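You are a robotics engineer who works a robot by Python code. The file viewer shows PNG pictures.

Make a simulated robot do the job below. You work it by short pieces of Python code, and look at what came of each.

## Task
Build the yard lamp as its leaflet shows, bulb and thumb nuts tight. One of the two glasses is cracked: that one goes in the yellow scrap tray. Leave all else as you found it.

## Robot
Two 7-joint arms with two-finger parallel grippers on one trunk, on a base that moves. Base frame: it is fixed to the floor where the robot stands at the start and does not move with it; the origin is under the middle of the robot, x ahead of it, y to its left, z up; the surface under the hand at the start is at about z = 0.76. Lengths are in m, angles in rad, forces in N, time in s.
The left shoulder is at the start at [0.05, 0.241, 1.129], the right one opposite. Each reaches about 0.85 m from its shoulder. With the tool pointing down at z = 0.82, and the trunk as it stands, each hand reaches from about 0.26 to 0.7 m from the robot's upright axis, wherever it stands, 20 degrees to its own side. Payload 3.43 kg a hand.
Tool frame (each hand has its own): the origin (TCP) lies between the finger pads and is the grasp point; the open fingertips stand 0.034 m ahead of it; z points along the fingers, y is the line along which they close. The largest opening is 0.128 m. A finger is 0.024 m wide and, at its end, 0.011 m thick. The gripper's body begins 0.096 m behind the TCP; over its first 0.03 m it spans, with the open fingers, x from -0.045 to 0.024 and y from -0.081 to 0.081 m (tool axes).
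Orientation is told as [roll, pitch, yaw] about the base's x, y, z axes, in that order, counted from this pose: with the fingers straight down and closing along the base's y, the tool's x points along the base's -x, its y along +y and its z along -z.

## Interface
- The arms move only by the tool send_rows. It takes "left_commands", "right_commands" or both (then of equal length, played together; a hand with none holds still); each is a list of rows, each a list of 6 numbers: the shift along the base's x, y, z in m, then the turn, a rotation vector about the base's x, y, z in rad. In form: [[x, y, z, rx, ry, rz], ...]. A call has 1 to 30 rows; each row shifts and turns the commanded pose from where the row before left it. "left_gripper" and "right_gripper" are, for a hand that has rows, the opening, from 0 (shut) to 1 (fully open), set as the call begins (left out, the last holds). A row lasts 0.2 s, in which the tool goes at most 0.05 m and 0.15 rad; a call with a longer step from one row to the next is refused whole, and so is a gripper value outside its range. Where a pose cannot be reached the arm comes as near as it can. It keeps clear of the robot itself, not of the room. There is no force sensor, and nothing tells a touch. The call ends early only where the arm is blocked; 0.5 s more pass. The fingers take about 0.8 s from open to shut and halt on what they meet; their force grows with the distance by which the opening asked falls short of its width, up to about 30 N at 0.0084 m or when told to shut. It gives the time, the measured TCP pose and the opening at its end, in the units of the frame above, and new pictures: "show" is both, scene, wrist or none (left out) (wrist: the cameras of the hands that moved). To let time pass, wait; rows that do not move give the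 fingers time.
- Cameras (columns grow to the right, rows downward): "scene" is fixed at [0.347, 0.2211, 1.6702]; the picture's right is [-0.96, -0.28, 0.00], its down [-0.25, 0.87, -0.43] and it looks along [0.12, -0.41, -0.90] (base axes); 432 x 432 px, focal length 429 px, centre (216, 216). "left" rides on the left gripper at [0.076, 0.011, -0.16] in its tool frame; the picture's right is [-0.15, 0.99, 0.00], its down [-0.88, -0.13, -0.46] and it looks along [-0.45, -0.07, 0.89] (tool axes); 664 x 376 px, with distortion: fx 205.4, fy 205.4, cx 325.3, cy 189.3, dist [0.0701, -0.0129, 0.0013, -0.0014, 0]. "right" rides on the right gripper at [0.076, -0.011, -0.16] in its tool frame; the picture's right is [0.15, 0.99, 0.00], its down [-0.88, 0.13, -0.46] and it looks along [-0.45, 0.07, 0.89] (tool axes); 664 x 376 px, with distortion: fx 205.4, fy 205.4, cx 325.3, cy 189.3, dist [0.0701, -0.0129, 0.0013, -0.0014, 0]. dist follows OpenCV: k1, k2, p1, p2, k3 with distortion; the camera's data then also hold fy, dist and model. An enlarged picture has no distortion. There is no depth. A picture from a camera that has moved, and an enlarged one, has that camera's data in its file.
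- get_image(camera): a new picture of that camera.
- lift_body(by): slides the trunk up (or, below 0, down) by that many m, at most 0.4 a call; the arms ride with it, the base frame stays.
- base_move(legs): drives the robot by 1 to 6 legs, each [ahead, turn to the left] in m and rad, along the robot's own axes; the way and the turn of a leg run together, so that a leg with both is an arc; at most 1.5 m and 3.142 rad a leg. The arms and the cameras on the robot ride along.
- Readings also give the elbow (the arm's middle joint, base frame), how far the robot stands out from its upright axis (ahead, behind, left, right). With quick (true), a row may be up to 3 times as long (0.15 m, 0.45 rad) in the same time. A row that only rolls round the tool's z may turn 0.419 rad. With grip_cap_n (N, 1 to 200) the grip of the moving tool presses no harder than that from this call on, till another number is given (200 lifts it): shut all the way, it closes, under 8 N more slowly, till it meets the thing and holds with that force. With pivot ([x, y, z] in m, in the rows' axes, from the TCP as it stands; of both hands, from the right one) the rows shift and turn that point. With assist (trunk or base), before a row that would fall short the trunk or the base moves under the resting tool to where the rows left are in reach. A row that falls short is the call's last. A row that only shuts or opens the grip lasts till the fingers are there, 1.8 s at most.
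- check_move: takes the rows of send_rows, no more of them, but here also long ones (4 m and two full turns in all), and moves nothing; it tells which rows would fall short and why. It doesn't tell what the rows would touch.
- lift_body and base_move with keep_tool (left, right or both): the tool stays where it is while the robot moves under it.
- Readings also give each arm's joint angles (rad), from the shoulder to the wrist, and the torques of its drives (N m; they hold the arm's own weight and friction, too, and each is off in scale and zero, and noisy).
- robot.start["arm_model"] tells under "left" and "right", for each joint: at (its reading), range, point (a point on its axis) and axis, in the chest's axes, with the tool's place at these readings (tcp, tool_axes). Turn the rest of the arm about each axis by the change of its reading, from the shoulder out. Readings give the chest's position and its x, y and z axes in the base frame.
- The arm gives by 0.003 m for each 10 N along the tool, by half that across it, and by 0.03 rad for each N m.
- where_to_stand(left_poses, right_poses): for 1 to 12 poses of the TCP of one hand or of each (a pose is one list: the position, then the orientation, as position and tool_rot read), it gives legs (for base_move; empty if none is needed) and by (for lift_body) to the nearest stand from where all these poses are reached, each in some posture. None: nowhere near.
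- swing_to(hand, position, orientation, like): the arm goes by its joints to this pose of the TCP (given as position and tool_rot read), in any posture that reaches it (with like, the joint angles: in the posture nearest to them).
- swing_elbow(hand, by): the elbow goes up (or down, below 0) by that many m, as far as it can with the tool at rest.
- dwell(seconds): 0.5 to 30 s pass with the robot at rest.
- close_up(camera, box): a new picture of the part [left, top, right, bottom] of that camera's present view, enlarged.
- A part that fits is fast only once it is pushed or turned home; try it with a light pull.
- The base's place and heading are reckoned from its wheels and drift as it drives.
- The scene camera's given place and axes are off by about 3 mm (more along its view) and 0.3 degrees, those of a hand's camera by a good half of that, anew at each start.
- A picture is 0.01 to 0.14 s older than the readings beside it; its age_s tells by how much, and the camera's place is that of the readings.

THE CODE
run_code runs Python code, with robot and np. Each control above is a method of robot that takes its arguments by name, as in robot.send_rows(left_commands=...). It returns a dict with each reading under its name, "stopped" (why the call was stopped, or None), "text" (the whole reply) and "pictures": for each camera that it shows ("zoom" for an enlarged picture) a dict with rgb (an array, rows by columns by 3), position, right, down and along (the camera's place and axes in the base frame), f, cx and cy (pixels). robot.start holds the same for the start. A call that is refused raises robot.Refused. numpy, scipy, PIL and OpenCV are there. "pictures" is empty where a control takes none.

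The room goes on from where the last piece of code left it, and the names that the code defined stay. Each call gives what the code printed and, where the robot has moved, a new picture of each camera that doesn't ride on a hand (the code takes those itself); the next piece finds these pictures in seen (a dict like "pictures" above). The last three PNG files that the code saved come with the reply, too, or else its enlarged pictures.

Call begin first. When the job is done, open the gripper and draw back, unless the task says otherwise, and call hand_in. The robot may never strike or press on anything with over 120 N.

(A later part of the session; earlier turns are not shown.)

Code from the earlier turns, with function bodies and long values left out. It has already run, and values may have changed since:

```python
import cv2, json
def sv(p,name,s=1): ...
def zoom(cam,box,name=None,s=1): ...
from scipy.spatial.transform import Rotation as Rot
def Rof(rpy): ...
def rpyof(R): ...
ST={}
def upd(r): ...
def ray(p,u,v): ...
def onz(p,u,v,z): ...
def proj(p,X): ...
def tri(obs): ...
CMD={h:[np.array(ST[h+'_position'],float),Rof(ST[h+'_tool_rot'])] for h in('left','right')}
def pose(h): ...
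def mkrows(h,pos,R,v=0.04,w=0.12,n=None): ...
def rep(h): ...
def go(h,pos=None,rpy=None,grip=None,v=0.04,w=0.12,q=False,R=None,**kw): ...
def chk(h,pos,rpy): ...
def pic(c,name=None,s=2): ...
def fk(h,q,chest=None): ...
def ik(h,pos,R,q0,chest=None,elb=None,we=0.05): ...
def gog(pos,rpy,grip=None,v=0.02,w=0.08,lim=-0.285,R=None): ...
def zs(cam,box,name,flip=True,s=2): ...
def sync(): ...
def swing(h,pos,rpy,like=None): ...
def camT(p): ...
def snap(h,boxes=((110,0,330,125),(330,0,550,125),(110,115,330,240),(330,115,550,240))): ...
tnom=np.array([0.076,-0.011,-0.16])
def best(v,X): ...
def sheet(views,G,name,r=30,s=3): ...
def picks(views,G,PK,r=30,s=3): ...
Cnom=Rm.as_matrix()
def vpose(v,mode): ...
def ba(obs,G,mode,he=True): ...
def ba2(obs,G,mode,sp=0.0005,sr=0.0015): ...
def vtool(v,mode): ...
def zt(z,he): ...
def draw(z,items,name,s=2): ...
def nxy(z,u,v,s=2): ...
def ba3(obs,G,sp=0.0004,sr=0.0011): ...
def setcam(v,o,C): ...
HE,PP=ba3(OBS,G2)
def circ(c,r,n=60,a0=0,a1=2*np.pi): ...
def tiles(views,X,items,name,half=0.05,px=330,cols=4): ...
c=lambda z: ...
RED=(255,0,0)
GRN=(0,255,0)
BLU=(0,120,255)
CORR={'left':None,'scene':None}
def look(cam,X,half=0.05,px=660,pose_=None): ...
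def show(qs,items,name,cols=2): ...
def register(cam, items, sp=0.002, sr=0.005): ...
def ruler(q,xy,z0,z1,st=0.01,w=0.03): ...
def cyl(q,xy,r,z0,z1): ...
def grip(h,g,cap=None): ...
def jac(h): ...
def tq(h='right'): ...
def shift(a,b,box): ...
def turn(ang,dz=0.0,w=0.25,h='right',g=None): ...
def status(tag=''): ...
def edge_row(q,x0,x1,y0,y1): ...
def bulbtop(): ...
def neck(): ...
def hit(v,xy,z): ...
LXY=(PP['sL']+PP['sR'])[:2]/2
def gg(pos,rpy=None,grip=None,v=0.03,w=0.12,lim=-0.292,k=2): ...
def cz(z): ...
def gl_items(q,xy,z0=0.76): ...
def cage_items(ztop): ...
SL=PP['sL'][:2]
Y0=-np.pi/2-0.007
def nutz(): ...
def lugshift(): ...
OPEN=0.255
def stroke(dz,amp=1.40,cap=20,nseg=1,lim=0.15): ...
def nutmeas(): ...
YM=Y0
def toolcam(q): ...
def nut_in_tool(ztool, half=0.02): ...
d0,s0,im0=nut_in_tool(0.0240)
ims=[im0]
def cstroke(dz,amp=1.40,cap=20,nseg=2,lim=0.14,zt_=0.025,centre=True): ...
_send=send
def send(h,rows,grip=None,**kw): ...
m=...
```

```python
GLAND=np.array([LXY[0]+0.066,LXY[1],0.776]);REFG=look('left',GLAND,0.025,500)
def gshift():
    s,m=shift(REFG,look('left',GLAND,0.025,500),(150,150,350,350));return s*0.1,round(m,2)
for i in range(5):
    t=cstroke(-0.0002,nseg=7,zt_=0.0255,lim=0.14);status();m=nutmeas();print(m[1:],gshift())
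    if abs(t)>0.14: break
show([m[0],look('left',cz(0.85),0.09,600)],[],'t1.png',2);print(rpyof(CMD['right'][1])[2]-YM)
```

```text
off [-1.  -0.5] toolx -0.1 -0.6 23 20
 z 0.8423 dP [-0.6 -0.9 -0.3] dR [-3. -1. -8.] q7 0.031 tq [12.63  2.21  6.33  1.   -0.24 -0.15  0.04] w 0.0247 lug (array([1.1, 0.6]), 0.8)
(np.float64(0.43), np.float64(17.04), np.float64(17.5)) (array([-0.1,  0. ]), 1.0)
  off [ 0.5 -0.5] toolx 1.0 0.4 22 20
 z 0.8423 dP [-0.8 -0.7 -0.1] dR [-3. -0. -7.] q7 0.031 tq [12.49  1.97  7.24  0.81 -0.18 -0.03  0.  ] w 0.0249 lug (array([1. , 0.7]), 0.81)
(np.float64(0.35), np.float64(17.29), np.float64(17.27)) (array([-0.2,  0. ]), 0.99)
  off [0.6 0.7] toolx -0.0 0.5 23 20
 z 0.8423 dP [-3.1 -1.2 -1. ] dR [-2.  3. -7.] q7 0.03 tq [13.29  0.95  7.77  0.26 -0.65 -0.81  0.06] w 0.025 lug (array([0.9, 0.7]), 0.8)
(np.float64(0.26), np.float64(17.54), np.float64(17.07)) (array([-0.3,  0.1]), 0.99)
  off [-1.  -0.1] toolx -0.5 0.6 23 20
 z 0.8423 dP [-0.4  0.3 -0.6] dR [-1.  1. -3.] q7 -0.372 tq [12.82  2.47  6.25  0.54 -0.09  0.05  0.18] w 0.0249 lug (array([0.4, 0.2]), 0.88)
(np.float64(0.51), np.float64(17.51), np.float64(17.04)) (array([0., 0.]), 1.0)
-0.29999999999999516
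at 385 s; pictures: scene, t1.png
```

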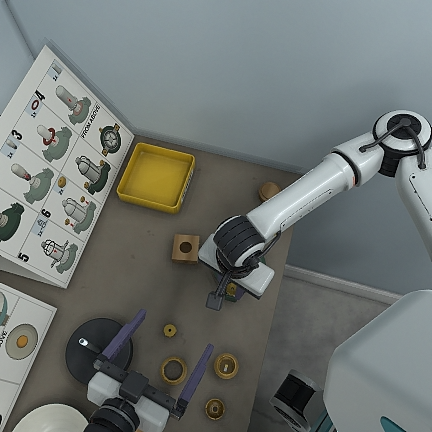

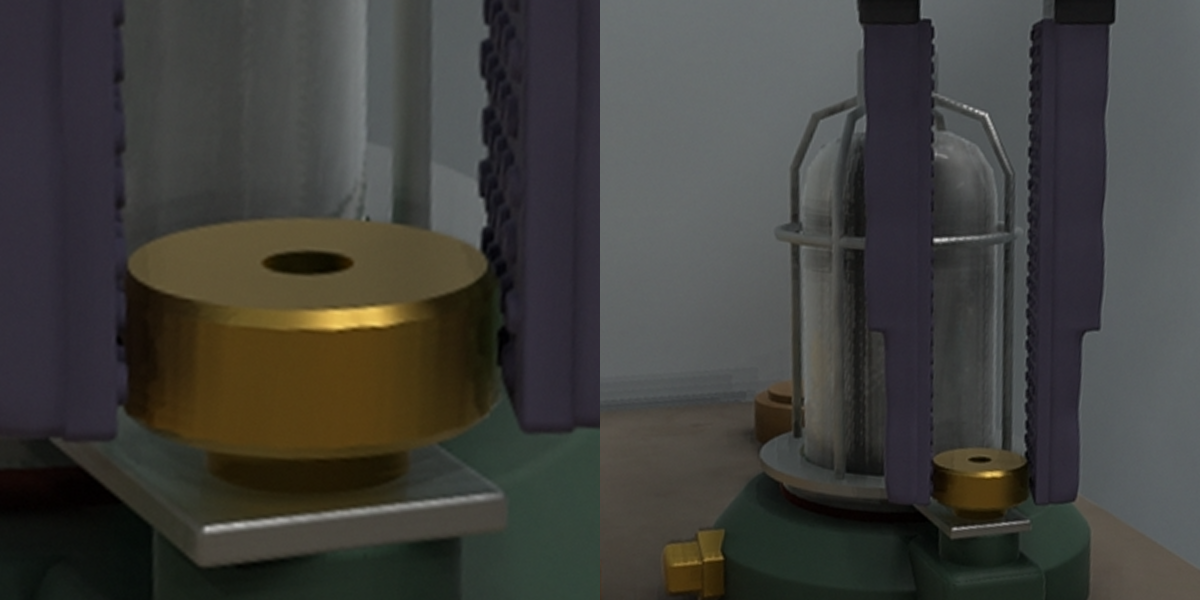

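```python
grip('right',OPEN);turn(0.75,0,w=0.36)
d,s,_=nut_in_tool(0.0255);print(d*1e3)
grip('right',0,30);status();qs=[look('left',[*SL,0.811],0.016,400)]
for i in range(12):
    turn(-0.08,0);status();g=gshift();print('   ',nutmeas()[1:],g)
    qs.append(look('left',[*SL,0.811],0.016,400))
    if abs(tq()[6])>0.6 or abs(g[0][0])>1.5: break
sv(np.vstack([np.hstack([q['rgb'][120:300] for q in (qs+[qs[-1]]*12)[i:i+3]]) for i in(0,3,6,9)]),'t1.png')
```

```text
[-0.   0.6]
 z 0.8423 dP [-1.6 -1.  -0.5] dR [ 1. -3. -2.] q7 -1.117 tq [12.92  1.31  6.53  0.59 -0.22  0.03  0.02] w 0.0246 lug (array([0.1, 0. ]), 0.98)
 z 0.8423 dP [-1.6 -1.  -0.5] dR [ 2. -5. -1.] q7 -1.038 tq [12.42  2.    6.85  0.22 -0.27 -0.09  0.19] w 0.0246 lug (array([0.1, 0. ]), 0.98)
    (np.float64(0.87), np.float64(17.5), np.float64(17.05)) (array([0., 0.]), 1.0)
 z 0.8423 dP [-1.7 -1.  -0.5] dR [ 0. -5. -0.] q7 -0.958 tq [12.51  2.03  6.78  0.17 -0.17 -0.03  0.12] w 0.0246 lug (array([0.2, 0. ]), 0.97)
    (np.float64(0.57), np.float64(17.52), np.float64(17.05)) (array([0.1, 0. ]), 1.0)
 z 0.8423 dP [-1.6 -1.  -0.5] dR [ 1. -4. -0.] q7 -0.878 tq [12.59  1.48  6.74  0.63 -0.21 -0.09  0.2 ] w 0.0246 lug (array([0.2, 0. ]), 0.97)
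    (np.float64(0.57), np.float64(17.48), np.float64(17.04)) (array([0.1, 0. ]), 0.99)
 z 0.8423 dP [-1.6 -1.  -0.5] dR [-1. -4.  1.] q7 -0.799 tq [12.37  1.82  6.28  0.57 -0.16 -0.06  0.19] w 0.0246 lug (array([0.2, 0. ]), 0.96)
    (np.float64(0.57), np.float64(17.49), np.float64(17.04)) (array([0.1, 0. ]), 0.99)
 z 0.8423 dP [-1.6 -1.  -0.5] dR [-1. -4. -0.] q7 -0.721 tq [11.95  0.82  6.63  0.11 -0.04 -0.08  0.19] w 0.0246 lug (array([0.3, 0. ]), 0.96)
    (np.float64(0.57), np.float64(17.5), np.float64(17.04)) (array([0.1, 0. ]), 0.99)
 z 0.8423 dP [-1.6 -0.9 -0.5] dR [-0. -3. -1.] q7 -0.637 tq [12.41  0.87  6.66  0.09  0.01 -0.01  0.17] w 0.0246 lug (array([0.3, 0. ]), 0.95)
    (np.float64(0.56), np.float64(17.51), np.float64(17.04)) (array([0., 0.]), 1.0)
 z 0.8423 dP [-1.6 -0.9 -0.5] dR [-2. -3.  2.] q7 -0.562 tq [13.02  1.66  7.39  0.62 -0.15 -0.15  0.19] w 0.0246 lug (array([0.3, 0. ]), 0.94)
    (np.float64(0.55), np.float64(17.53), np.float64(17.03)) (array([0., 0.]), 1.0)
 z 0.8423 dP [-1.6 -0.9 -0.5] dR [-2. -1. -2.] q7 -0.478 tq [12.75  1.69  6.96  0.44 -0.17 -0.04  0.19] w 0.0246 lug (array([0.3, 0.1]), 0.92)
    (np.float64(0.56), np.float64(17.55), np.float64(17.02)) (array([0., 0.]), 0.99)
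 z 0.8423 dP [-1.6 -0.9 -0.6] dR [-3. -2.  3.] q7 -0.403 tq [12.96  1.18  7.08 -0.03 -0.1   0.1   0.24] w 0.0246 lug (array([0.4, 0.1]), 0.89)
    (np.float64(0.57), np.float64(17.55), np.float64(17.02)) (array([0., 0.]), 0.99)
 z 0.8423 dP [-1.6 -0.9 -0.6] dR [-2. -3. -1.] q7 -0.319 tq [12.89  1.67  6.63  0.12 -0.08  0.    0.18] w 0.0246 lug (array([0.6, 0.2]), 0.86)
    (np.float64(0.55), np.float64(17.56), np.float64(17.02)) (array([0., 0.]), 0.99)
 z 0.8423 dP [-1.6 -0.9 -0.6] dR [-3. -1.  1.] q7 -0.241 tq [12.97  1.99  6.79  0.45 -0.38 -0.11  0.2 ] w 0.0246 lug (array([0.8, 0.3]), 0.84)
    (np.float64(0.53), np.float64(17.56), np.float64(17.01)) (array([0., 0.]), 1.0)
 z 0.8423 dP [ 0.4 -0.7 -1.7] dR [-4. -3.  1.] q7 -0.161 tq [13.98  2.33  7.09  0.96 -0.06 -0.09  0.26] w 0.0246 lug (array([0.8, 0.4]), 0.83)
    (np.float64(0.35), np.float64(17.58), np.float64(17.0)) (array([-0.2,  0. ]), 0.99)
at 395 s; pictures: scene, t1.png
```

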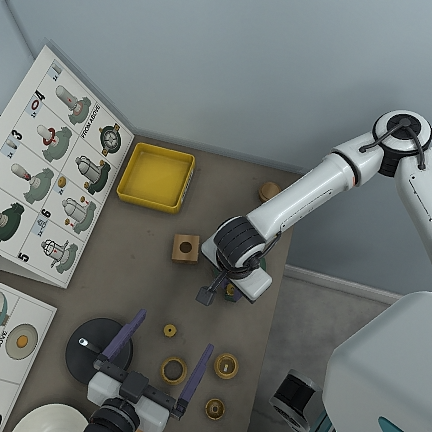

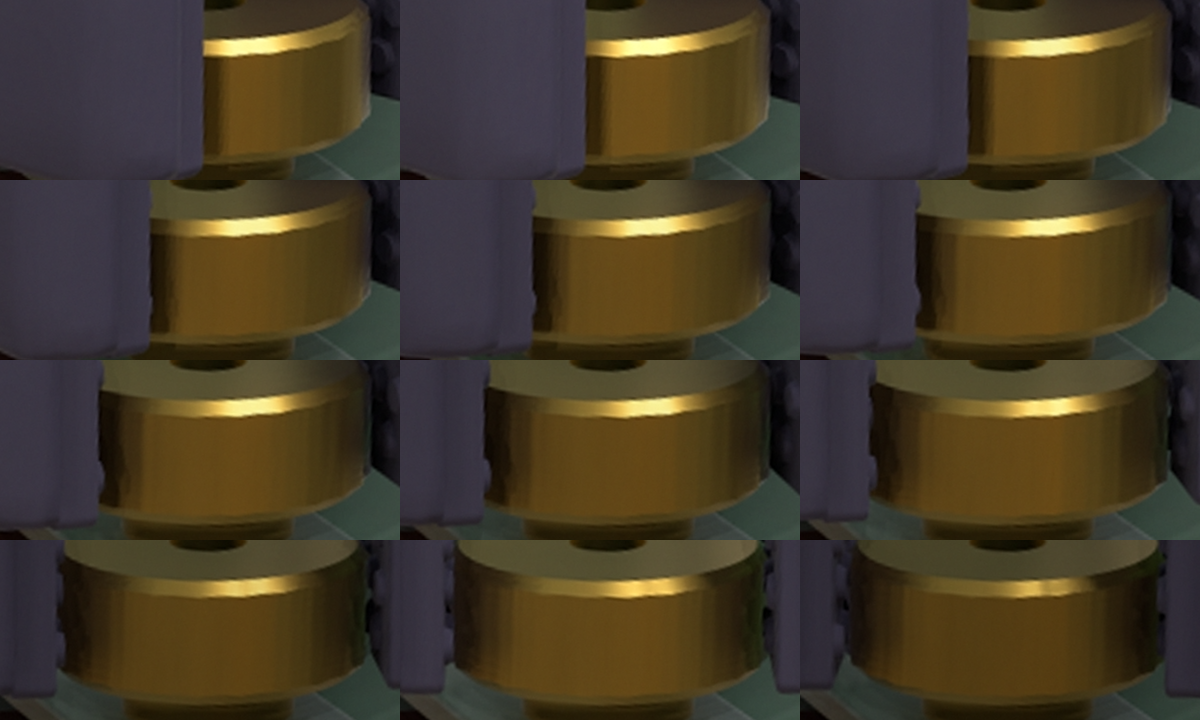

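```python
def knurl(ztool=0.0255):
    d,s,im=nut_in_tool(ztool)
    Ce=Cnom@Rot.from_rotvec(HE[3:]).as_matrix();p=robot.get_image(camera='right')['pictures']['right']
    pt=dict(p,position=tnom+HE[:3],right=Ce[:,0],down=Ce[:,1],along=Ce[:,2]);u,v=proj(pt,[0,0,ztool])[0]
    z=zt(zoom('right',[int(u-35),int(v-20),int(u+35),int(v+20)]),HE)
    th=np.linspace(-0.785,0.785,300);rr=np.linspace(0.0110,0.0175,65)
    X=np.array([[d[0]+r*np.cos(t),d[1]+r*np.sin(t),ztool] for r in rr for t in th]);uv=proj(z,X).astype(np.float32).reshape(65,300,2)
    return cv2.remap(z['rgb'],uv[...,0],uv[...,1],cv2.INTER_CUBIC),d
def tighten(n,step=0.08,tmax=0.6,zt_=0.0255,side=True):
    ims=[knurl(zt_)[0]];
    for i in range(n):
        if (rpyof(CMD['right'][1])[2]-step-YM+np.pi)%(2*np.pi)-np.pi<-0.73: break
        turn(-step,0);im,d=knurl(zt_);ims.append(im);g=gshift()
        P,Rr=pose('right')
        print('tq7',tq()[6],'dR',round(Rot.from_matrix(Rr@CMD['right'][1].T).as_rotvec()[2]*1e3),'w',ST['right_width'],'nut',(d*1e3).round(1),nutmeas()[1:] if side else '',g)
        if abs(tq()[6])>tmax or abs(g[0][0])>1.5: break
    ims+=[ims[-1]*0]*(len(ims)%2);k=len(ims)//2
    sv(np.hstack([np.vstack(ims[:k]),np.vstack(ims[k:])]),'t1.png',2)
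grip('right',OPEN);turn(1.2,0,w=0.36);grip('right',0,30)
tighten(15)
```

```text
tq7 0.22 dR -2 w 0.0245 nut [ 0.2 -0.1] (np.float64(3.58), np.float64(13.8), np.float64(21.08)) (array([0.3, 0.3]), 0.99)
tq7 0.18 dR 7 w 0.0245 nut [ 0.2 -0.1] (np.float64(2.75), np.float64(17.54), np.float64(17.03)) (array([0.2, 0. ]), 0.99)
tq7 0.29 dR 3 w 0.0245 nut [ 0.2 -0.1] (np.float64(1.65), np.float64(17.55), np.float64(17.02)) (array([ 0. , -0.1]), 0.99)
tq7 0.18 dR 4 w 0.0245 nut [ 0.2 -0.1] (np.float64(0.94), np.float64(17.61), np.float64(17.01)) (array([0., 0.]), 0.99)
tq7 0.25 dR 4 w 0.0245 nut [ 0.2 -0.1] (np.float64(0.48), np.float64(17.63), np.float64(17.0)) (array([0., 0.]), 1.0)
tq7 0.25 dR 1 w 0.0245 nut [ 0.2 -0.1] (np.float64(0.49), np.float64(17.61), np.float64(17.01)) (array([0., 0.]), 0.99)
tq7 0.28 dR 1 w 0.0245 nut [ 0.2 -0.1] (np.float64(0.53), np.float64(17.6), np.float64(16.99)) (array([ 0. , -0.1]), 0.99)
tq7 0.22 dR 6 w 0.0245 nut [ 0.2 -0.1] (np.float64(0.49), np.float64(17.61), np.float64(16.98)) (array([ 0. , -0.1]), 0.99)
tq7 0.2 dR 3 w 0.0245 nut [ 0.1 -0.1] (np.float64(0.51), np.float64(17.62), np.float64(16.99)) (array([ 0. , -0.1]), 0.99)
tq7 0.3 dR 1 w 0.0245 nut [-0.  -0.1] (np.float64(0.53), np.float64(17.6), np.float64(16.97)) (array([ 0.1, -0.1]), 0.99)
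tq7 0.32 dR 2 w 0.0246 nut [-0.1 -0.1] (np.float64(0.56), np.float64(17.58), np.float64(16.99)) (array([ 0.1, -0.1]), 0.99)
tq7 0.26 dR 8 w 0.0247 nut [ 0.1 -0.1] (np.float64(0.61), np.float64(17.56), np.float64(16.99)) (array([ 0.2, -0.1]), 0.99)
tq7 0.22 dR 0 w 0.0248 nut [ 0.5 -0.1] (np.float64(0.57), np.float64(17.57), np.float64(16.98)) (array([ 0.1, -0.1]), 0.99)
tq7 0.17 dR 3 w 0.0247 nut [ 0.6 -0.1] (np.float64(0.29), np.float64(17.51), np.float64(16.95)) (array([-0.2, -0.2]), 0.99)
tq7 0.13 dR -6 w 0.0245 nut [ 0.5 -0.1] (np.float64(0.39), np.float64(17.63), np.float64(16.95)) (array([-0.1, -0.1]), 0.99)
at 406 s; pictures: scene, t1.png
```

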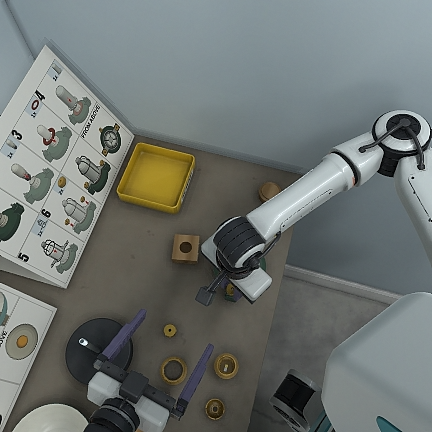

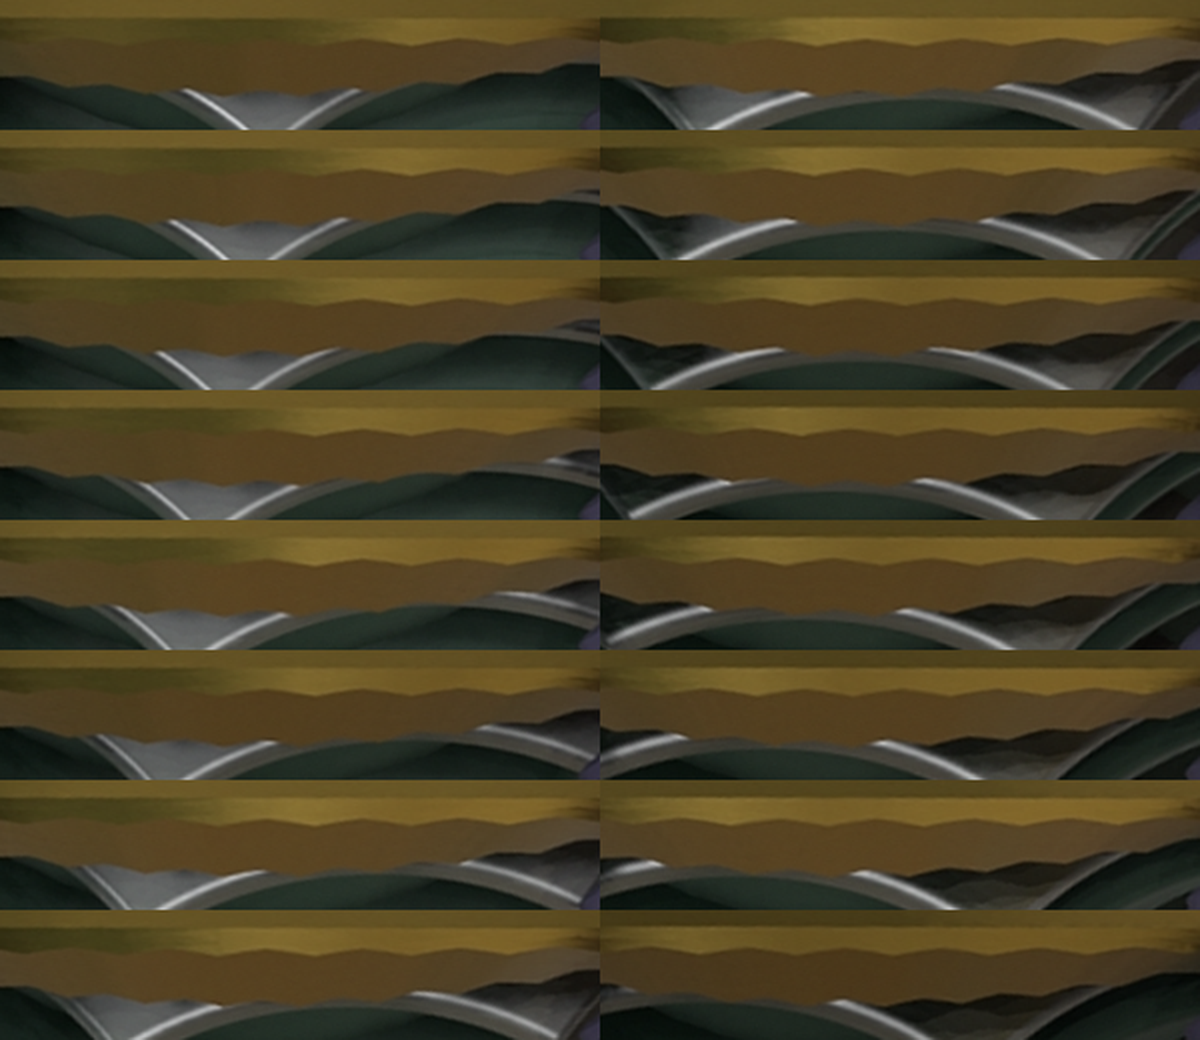

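```python
def kphase(im):
    g=im[...,0].astype(float)+im[...,1];g=cv2.GaussianBlur(g,(0,0),1.0)
    d=-np.gradient(g,axis=0)[13:28];d=np.clip(d,0,None)**2;r=(d*np.arange(13,28)[:,None]).sum(0)/(d.sum(0)+1e-9)
    th=np.linspace(-0.785,0.785,300);sl=slice(50,250);r=r[sl];t=th[sl];r=r-np.polyval(np.polyfit(t,r,2),t)
    cph=(r*np.exp(-24j*t)).mean();return -np.angle(cph)/24,abs(cph)
def tighten(n,step=0.08,tmax=0.6,zt_=0.0255,side=True,gs=True):
    im=knurl(zt_)[0];ims=[im];ph=kphase(im)[0];tot=0;L=[];Tq=[]
    for i in range(n):
        if (rpyof(CMD['right'][1])[2]-step-YM+np.pi)%(2*np.pi)-np.pi<-0.73: break
        turn(-step,0);im,d=knurl(zt_);ims.append(im);p2,a=kphase(im)
        sl=(p2-ph+step/2+np.pi/24)%(np.pi/12)-np.pi/24-step/2;ph=p2;tot+=step+sl;L.append(round(step+sl,3));Tq.append(tq()[6])
        g=gshift() if gs else (np.zeros(2),0)
        if abs(tq()[6])>tmax or abs(g[0][0])>1.5: print('stop',g);break
    print('nut turn',np.array(L),'sum %.3f'%tot,'\n tq',np.array(Tq),nutmeas()[1:] if side else '',g,'nut',(d*1e3).round(1))
    ims+=[ims[-1]*0]*(len(ims)%2);k=len(ims)//2
    sv(np.hstack([np.vstack(ims[:k]),np.vstack(ims[k:])]),'t1.png',2)
    return tot
def rewind(zt_=0.0255,amp=1.3):
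    grip('right',OPEN);d,s0,_=nut_in_tool(zt_);A=[CMD['right'][1][:2,1]];b=[d[1]]
    back=(YM+amp/2-rpyof(CMD['right'][1])[2]+np.pi)%(2*np.pi)-np.pi;turn(back,0,w=0.36)
    if back>0.8:
        d,s,_=nut_in_tool(zt_);A.append(CMD['right'][1][:2,1]);b.append(d[1]);e=np.linalg.solve(np.array(A),np.array(b));print('  off',(e*1e3).round(1))
        if min(s,s0)>15 and 0.0004<np.linalg.norm(e)<0.003: go('right',CMD['right'][0]+np.r_[0.7*e,0],q=True)
grip('right',OPEN);go('right',CMD['right'][0]+[0,0,-0.0015],q=True)
for k in range(3):
    rewind(0.024);grip('right',0,30);tot=tighten(14,zt_=0.024)
    if tot<0.15: break
```

```text
off [ 0.3 -0.9]
nut turn [ 0.019  0.002  0.009  0.01   0.037  0.017  0.002 -0.005 -0.     0.012  0.008  0.011  0.018  0.006] sum 0.146 
 tq [0.26 0.33 0.2  0.21 0.14 0.24 0.26 0.26 0.17 0.13 0.21 0.33 0.34 0.3 ] (np.float64(0.25), np.float64(17.57), np.float64(16.94)) (array([-0.2, -0.1]), 0.99) nut [ 0.5 -0.1]
at 418 s; pictures: scene, t1.png
```

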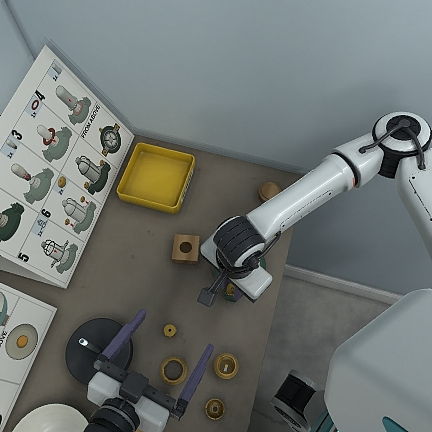

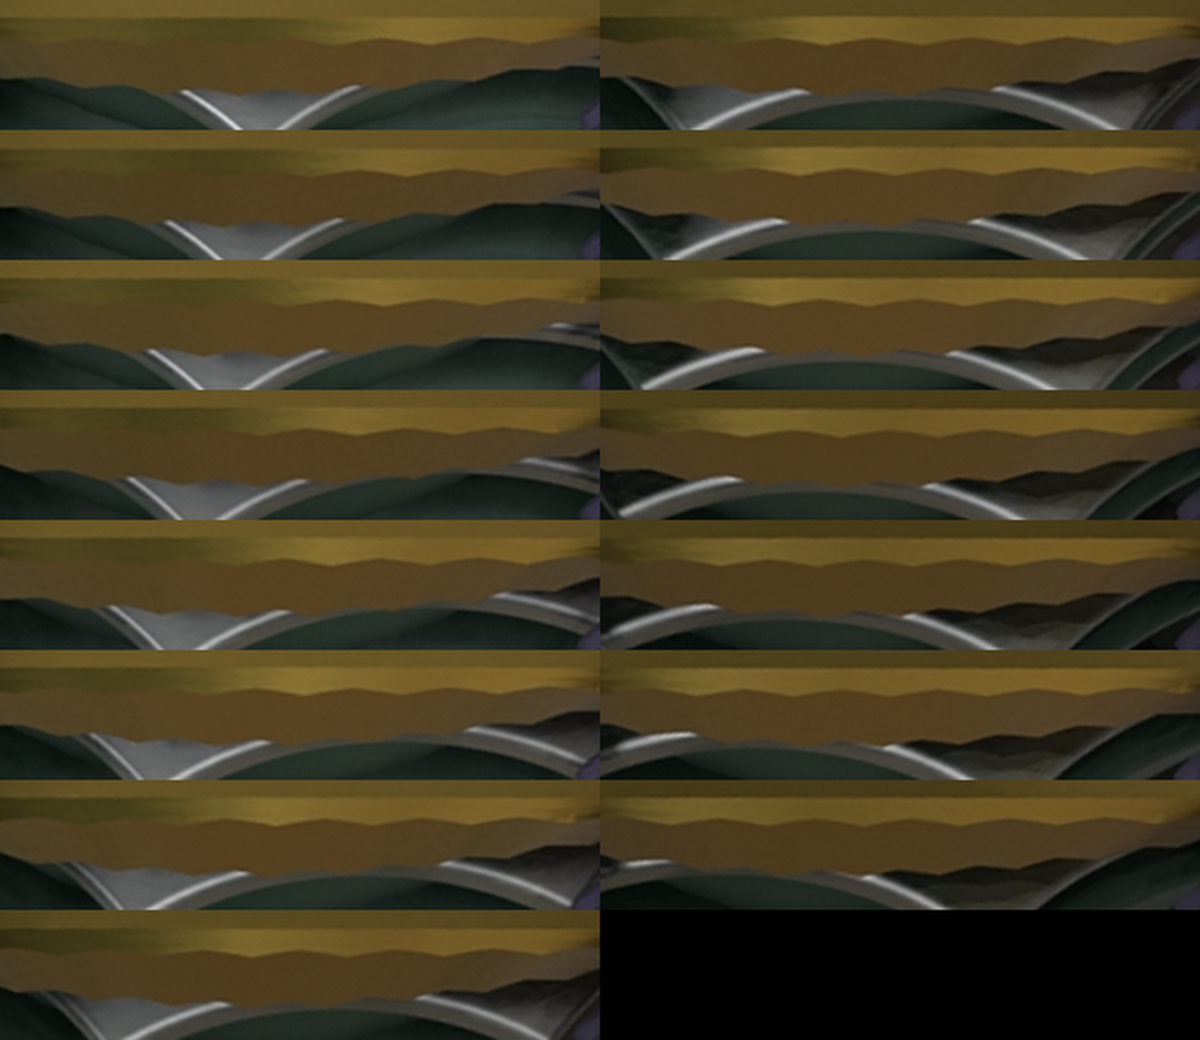

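```python
grip('right',OPEN)
turn(0.5,0);NXL=CMD['right'][0].copy();print(NXL)
go('right',NXL+[0,0.002,0.03],v=0.01,q=True)
go('right',NXL+[0,0.015,0.13],v=0.025)
a=look('left',cz(0.85),0.09);b=look('left',[*SL,0.805],0.025);show([a,b],[],'t1.png')
go('left',[0.50,0.30,1.02],[0,-0.8,-1.76]);CORR['left']=None
N2=PP['n2'][:2]
go('right',[0.45,0.04,0.98],[0,0,-2.7],grip=0.3,q=True)
go('right',[*N2,0.93],[0,0,-4.0])
go('right',[*N2,0.7995],v=0.02)
d,s,im=nut_in_tool(0.025);print(d*1e3,s,ST['right_elbow']);sv(im,'t2.png')
```

```text
[ 0.3846 -0.0152  0.8408]
right pos [ 0.385  -0.0008  0.9705] rot [ 0.001 -0.002 -1.553] w 0.0325 q [1.672, 0.731, -1.422, 2.039, -1.405, 1.73, -0.648] t 422.3
left pos [0.5009 0.2997 1.0188] rot [-0.002 -0.806 -1.757] w 0.128 q [1.428, 1.37, -1.22, 2.189, 2.114, -1.077, -0.621] t 424.1
right pos [0.4872 0.0921 0.9299] rot [0.    0.002 2.279] w 0.039 q [1.7, 0.293, -1.616, 1.618, -1.449, 1.557, 1.796] t 429.2
right pos [0.4884 0.0929 0.7994] rot [0.002 0.002 2.28 ] w 0.039 q [1.485, 0.269, -1.761, 1.574, -1.655, 1.36, 1.796] t 431.1
[-0.  -0.9] 22.992246579965595 [0.2981, -0.1319, 1.0992]
at 431 s; pictures: scene, t1.png, t2.png
```

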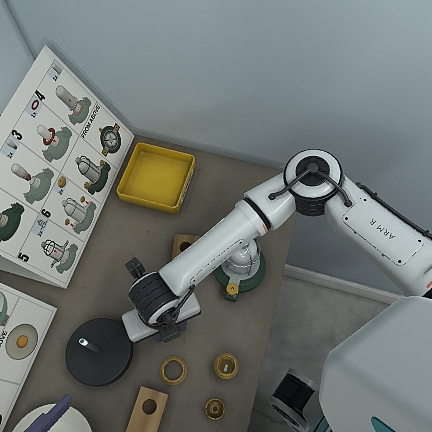

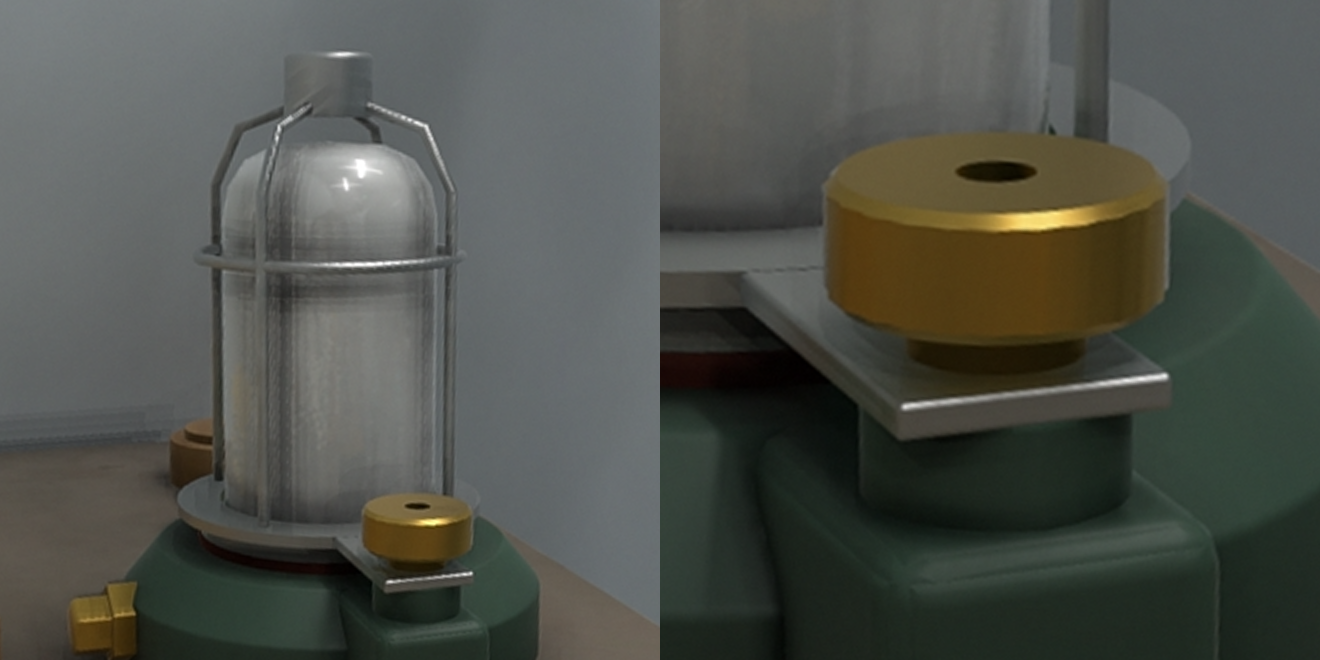

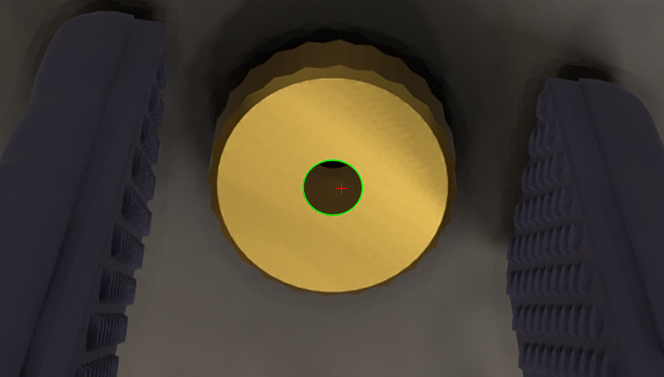

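```python
go('right',CMD['right'][0]+CMD['right'][1]@np.array([0,-0.0008,0.0005]),q=True)
print(grip('right',0,20));send('right',[[0]*6]*2);d,s,im=nut_in_tool(0.0245);print(ST['right_width'],d*1e3)
go('right',CMD['right'][0]+[0,0,0.012],v=0.006,q=True)
go('right',[*N2,0.98],v=0.03,q=True)
gg([0.47,-0.10,0.98],[0,0,-4.3])
r=upd(robot.swing_elbow(hand='right',by=0.07));print(ST['right_elbow'],pose('right')[0]-CMD['right'][0])
SR=PP['sR'][:2];YR=Y0-np.pi
gg([SR[0],SR[1]-0.025,0.98],[0,0,YR])
chk('left',[0.53,0.0,0.92],[0,-0.85,-2.335])
go('left',[0.53,0.08,1.0],[0,-0.85,-2.2])
go('left',[0.53,0.0,0.915],[0,-0.85,-2.335],v=0.025)
pic('left','l.png')
```

```text
0.0245
0.0245 [-0.3 -0.1]
right pos [ 0.4694 -0.101   0.9785] rot [ 0.003 -0.003  1.975] w 0.0245 q [1.765, 0.705, -1.587, 1.569, -1.419, 1.684, 1.653] t 438.9
 elbow min y -0.2236
[0.1912, -0.2045, 1.2434] [-0.0003 -0.0014 -0.0015]
right pos [ 0.3842 -0.1735  0.9789] rot [-0.001  0.     1.559] w 0.0245 q [2.208, 0.981, -2.129, 1.789, -1.243, 1.492, 1.895] t 441.6
 elbow min y -0.2489
every row is in reach
left pos [0.5307 0.0794 0.9981] rot [-0.001 -0.849 -2.208] w 0.128 q [1.449, 0.482, -1.307, 1.4, 2.117, -1.246, -0.983] t 443.3
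left pos [ 0.5296 -0.0009  0.9139] rot [ 0.003 -0.856 -2.341] w 0.128 q [1.361, 0.133, -1.353, 0.916, 2.107, -1.302, -1.302] t 444.7
at 445 s; pictures: scene, l.png
```

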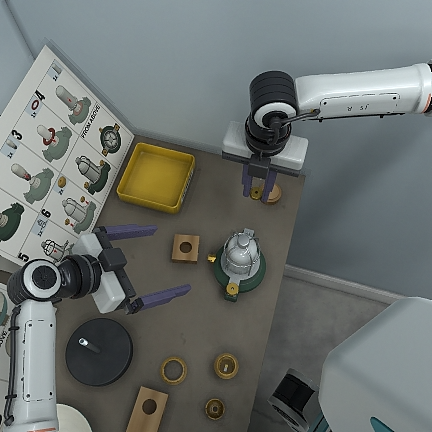

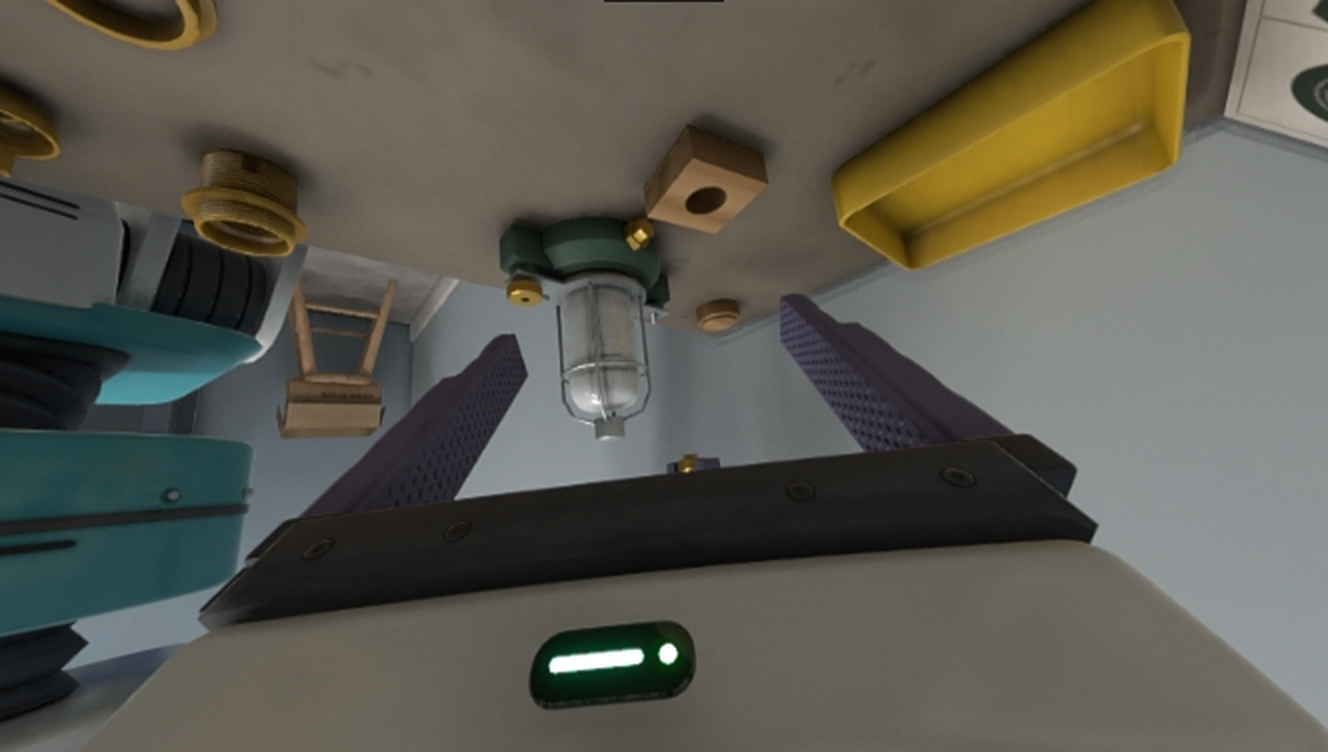

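```python
gg([SR[0],SR[1]-0.03,0.858],v=0.02)
b=look('right',PP['sR'],0.012,440);b2=look('right',[SR[0],SR[1]-0.012,0.82],0.04,440);a=look('left',PP['sR'],0.015,440)
show([b,b2,a],[([PP['sR']],RED),(circ([SR[0],SR[1]-0.03,0.858-0.0245],0.003),GRN)],'t1.png',3)
```

```text
right pos [ 0.3833 -0.1789  0.858 ] rot [ 0.001 -0.001  1.562] w 0.0245 q [1.915, 1.004, -2.135, 1.806, -1.449, 1.271, 1.927] t 447.8
 elbow min y -0.2567
at 448 s; pictures: scene, t1.png
```

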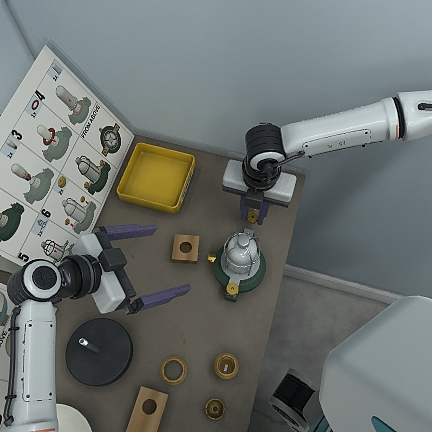

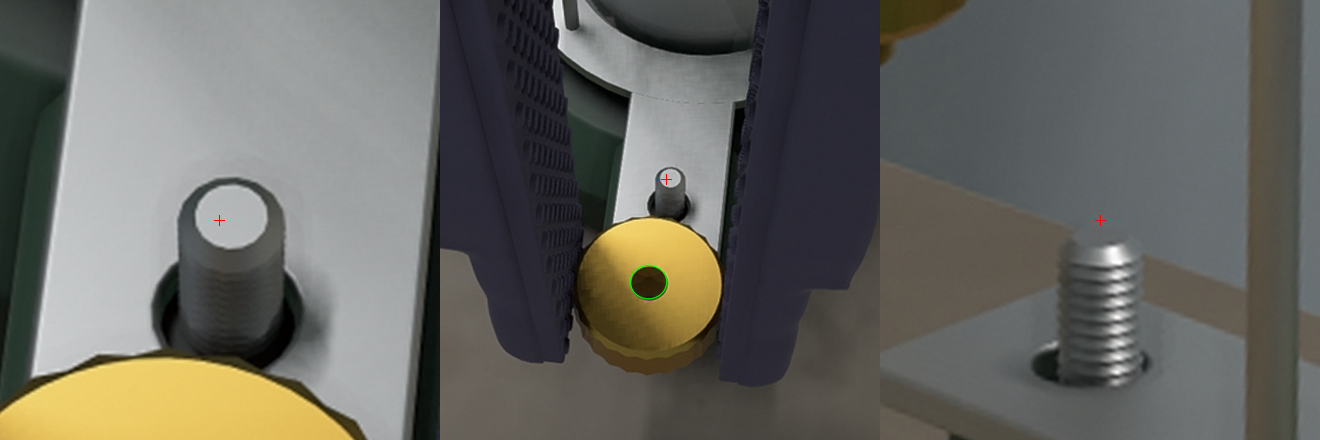

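```python
SR=np.array([0.3852,-0.1465]);YM=YR
go('right',[*SR,0.858],v=0.01,q=True)
a=look('left',[*SR,0.82],0.022,440)
go('right',[*SR,0.856],[0,0,YR+0.70])
b=look('left',[*SR,0.82],0.022,440);b2=look('right',[*SR,0.82],0.03,440)
show([a,b,b2],[([[*SR,0.80],[*SR,0.84]],BLU)],'t1.png',3)
```

```text
right pos [ 0.384  -0.1489  0.8559] rot [ 0.002 -0.001  2.266] w 0.0245 q [1.878, 0.967, -2.093, 1.869, -1.478, 1.272, 1.333] t 450.4
at 450 s; pictures: scene, t1.png
```

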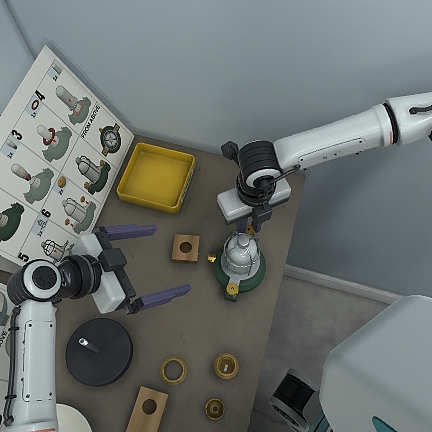

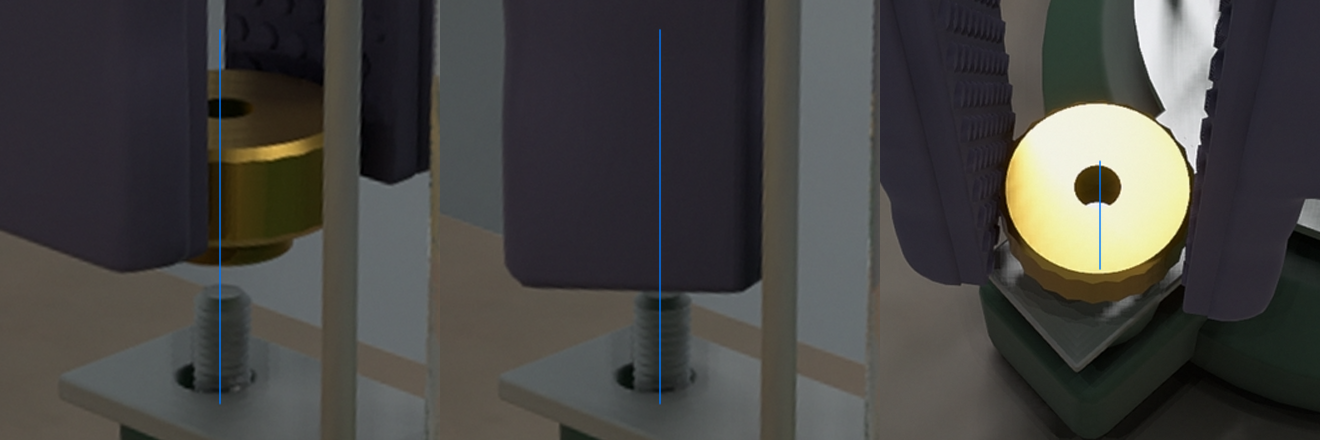

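```python
REFG=look('left',GLAND,0.025,500)
qs=[]
for z in(0.851,0.849,0.8475,0.846):
    go('right',[*SR,z],v=0.001,q=True);print(z,pose('right')[0],tq(),gshift())
    qs.append(look('left',[*SR,0.815],0.022,440))
    if tq()[0]<10.3: break
turn(-0.7,-0.0001,w=0.16);print(tq(),gshift());qs.append(look('left',[*SR,0.815],0.022,440))
turn(-0.7,-0.0001,w=0.16);print(tq(),gshift());qs.append(look('left',[*SR,0.815],0.022,440))
show(qs,[],'t1.png',3)
```

```text
0.851 [ 0.3851 -0.1463  0.8507] [12.67 -0.46  6.86 -1.06 -0.19 -0.06 -0.08] (array([-0.1,  0.1]), 1.0)
0.849 [ 0.384  -0.1482  0.8494] [12.91 -0.41  7.11 -0.52 -0.2  -0.27  0.01] (array([0., 0.]), 1.0)
0.8475 [ 0.3852 -0.1478  0.8469] [12.74 -0.1   6.8   0.76  0.24 -0.39 -0.01] (array([0. , 0.1]), 1.0)
0.846 [ 0.3852 -0.1478  0.8469] [11.26 -1.45  6.61 -0.28  0.3  -0.54 -0.05] (array([0., 0.]), 1.0)
[12.92 -1.9   6.92  0.05  0.16 -1.    0.04] (array([0. , 0.1]), 1.0)
[12.38 -1.29  6.95 -0.78 -0.36 -0.88 -0.02] (array([0. , 0.1]), 1.0)
at 456 s; pictures: scene, t1.png
```

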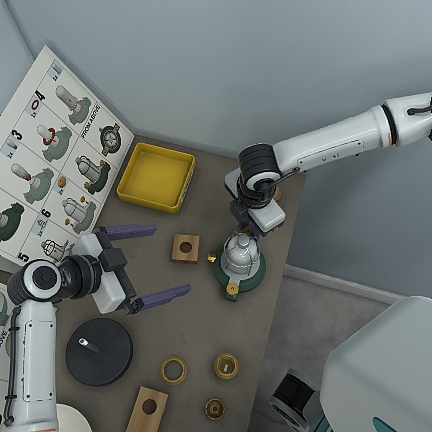

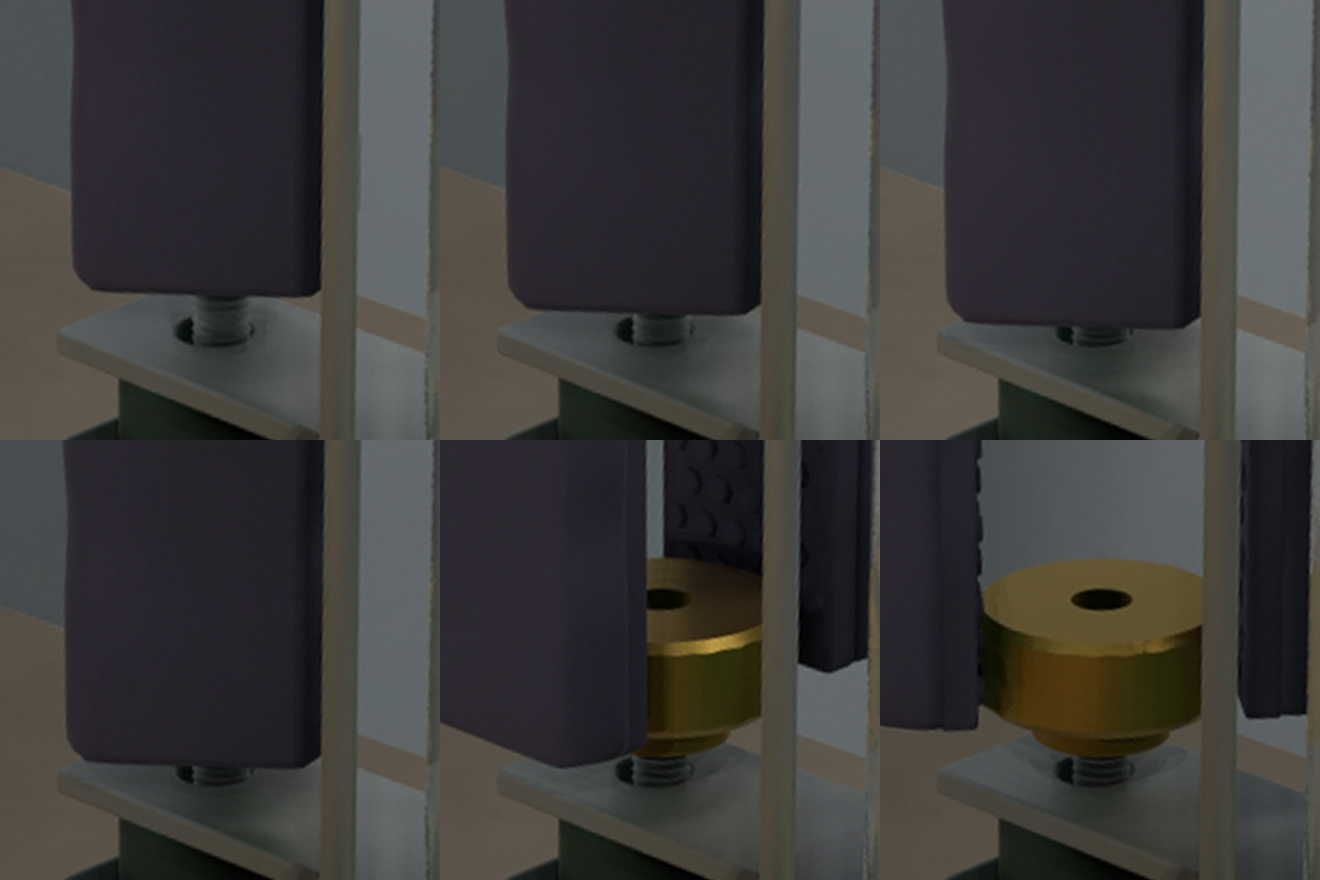

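```python
REFE=look('left',[*SR,0.812],0.022,660)
def nutmeas():
    q=look('left',[*SR,0.812],0.022,660);g=cv2.cvtColor(q['rgb'],cv2.COLOR_RGB2GRAY).astype(float)
    sub=cv2.GaussianBlur(g,(0,0),2)[170:300,275:385];thr=(sub.min()+np.median(sub))/2
    n,lab,st,cen=cv2.connectedComponentsWithStats((sub<thr).astype(np.uint8));i=lab[np.unravel_index(sub.argmin(),sub.shape)]
    hx,hy=cen[i]+[275,170];s,m=shift(REFE,q,(70,470,330,620))
    return q,float(round((hx-330)/15,2)),float(round((hy-s[1])/15,2)),s/15
def status(tag=''):
    P,Rr=pose('right');print(tag,'z %.4f'%CMD['right'][0][2],'dP',((P-CMD['right'][0])*1e3).round(1),'tq',tq(),'w',ST['right_width'],'elb',ST['right_elbow'][1])
    assert ST['right_elbow'][1]>-0.292
print(nutmeas()[1:])
for i in range(9):
    t=cstroke(-0.0002,nseg=2,zt_=0.024);status();m=nutmeas();print('   ',m[1:])
    if abs(t)>0.14: break
show([m[0],look('left',cz(0.85),0.09,660)],[],'t1.png',2)
```

```text
(0.18, 13.17, array([0., 0.]))
  off [-0.6  0.1] toolx 0.9 0.1 21 23
 z 0.8456 dP [-1.5 -0.7 -0.3] tq [13.76 -0.76  8.05 -1.03 -0.39 -0.67  0.01] w 0.0252 elb -0.2568
    (0.12, 13.34, array([-0.0667, -0.0667]))
  off [-0.3 -0.5] toolx 1.0 0.6 21 23
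 z 0.8454 dP [-0.9  0.8  0.6] tq [12.95 -0.5   6.91 -1.48 -0.26 -0.06  0.01] w 0.0247 elb -0.2535
    (0.22, 13.55, array([0.    , 0.0667]))
  off [ 0. -0.] toolx 0.5 -0.1 21 23
 z 0.8452 dP [-1.  -0.3 -0.7] tq [15.92 -0.34  7.94 -1.07 -0.28  0.21 -0.1 ] w 0.0253 elb -0.255
    (0.09, 13.68, array([-0.1333,  0.0667]))
  off [-0.1 -0.4] toolx 0.6 0.5 21 23
 z 0.8450 dP [-0.7  0.1 -0.3] tq [12.61 -0.81  6.89 -0.88 -0.22 -0.03  0.02] w 0.0249 elb -0.2574
    (0.15, 13.92, array([-0.0667,  0.0667]))
  off [-0.1 -0.2] toolx 0.5 0.5 21 23
 z 0.8448 dP [-0.2 -0.  -0.4] tq [13.32  0.23  6.6  -0.65 -0.26 -0.01 -0.04] w 0.0245 elb -0.2556
    (0.17, 14.16, array([-0.0667,  0.    ]))
  off [ 0.8 -0.2] toolx -0.3 0.4 21 23
 z 0.8446 dP [-2.3 -1.5 -1.6] tq [13.37 -0.76  7.41 -0.92 -0.48 -0.66  0.06] w 0.0248 elb -0.2547
    (0.15, 14.39, array([-0.0667,  0.    ]))
  off [-0.6  0.8] toolx 0.8 -1.0 21 23
 z 0.8444 dP [-1.3 -1.5 -1.4] tq [12.96  0.15  6.99 -1.05 -0.27 -0.05  0.  ] w 0.0248 elb -0.2556
    (0.24, 14.54, array([0.    , 0.0667]))
  off [-0.3 -0.4] toolx 0.3 0.6 21 23
 z 0.8442 dP [-0.5 -0.6 -0.1] tq [12.38 -0.15  6.54 -1.1  -0.15  0.03  0.03] w 0.025 elb -0.2562
    (0.14, 14.77, array([-0.1333,  0.0667]))
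  off [ 0.1 -0.2] toolx 0.5 0.5 21 23
 z 0.8440 dP [-1.4 -1.  -0.5] tq [12.51 -0.58  6.76 -1.19 -0.27  0.01  0.  ] w 0.0248 elb -0.2536
    (0.22, 15.0, array([-0.0667,  0.0667]))
at 507 s; pictures: scene, t1.png
```

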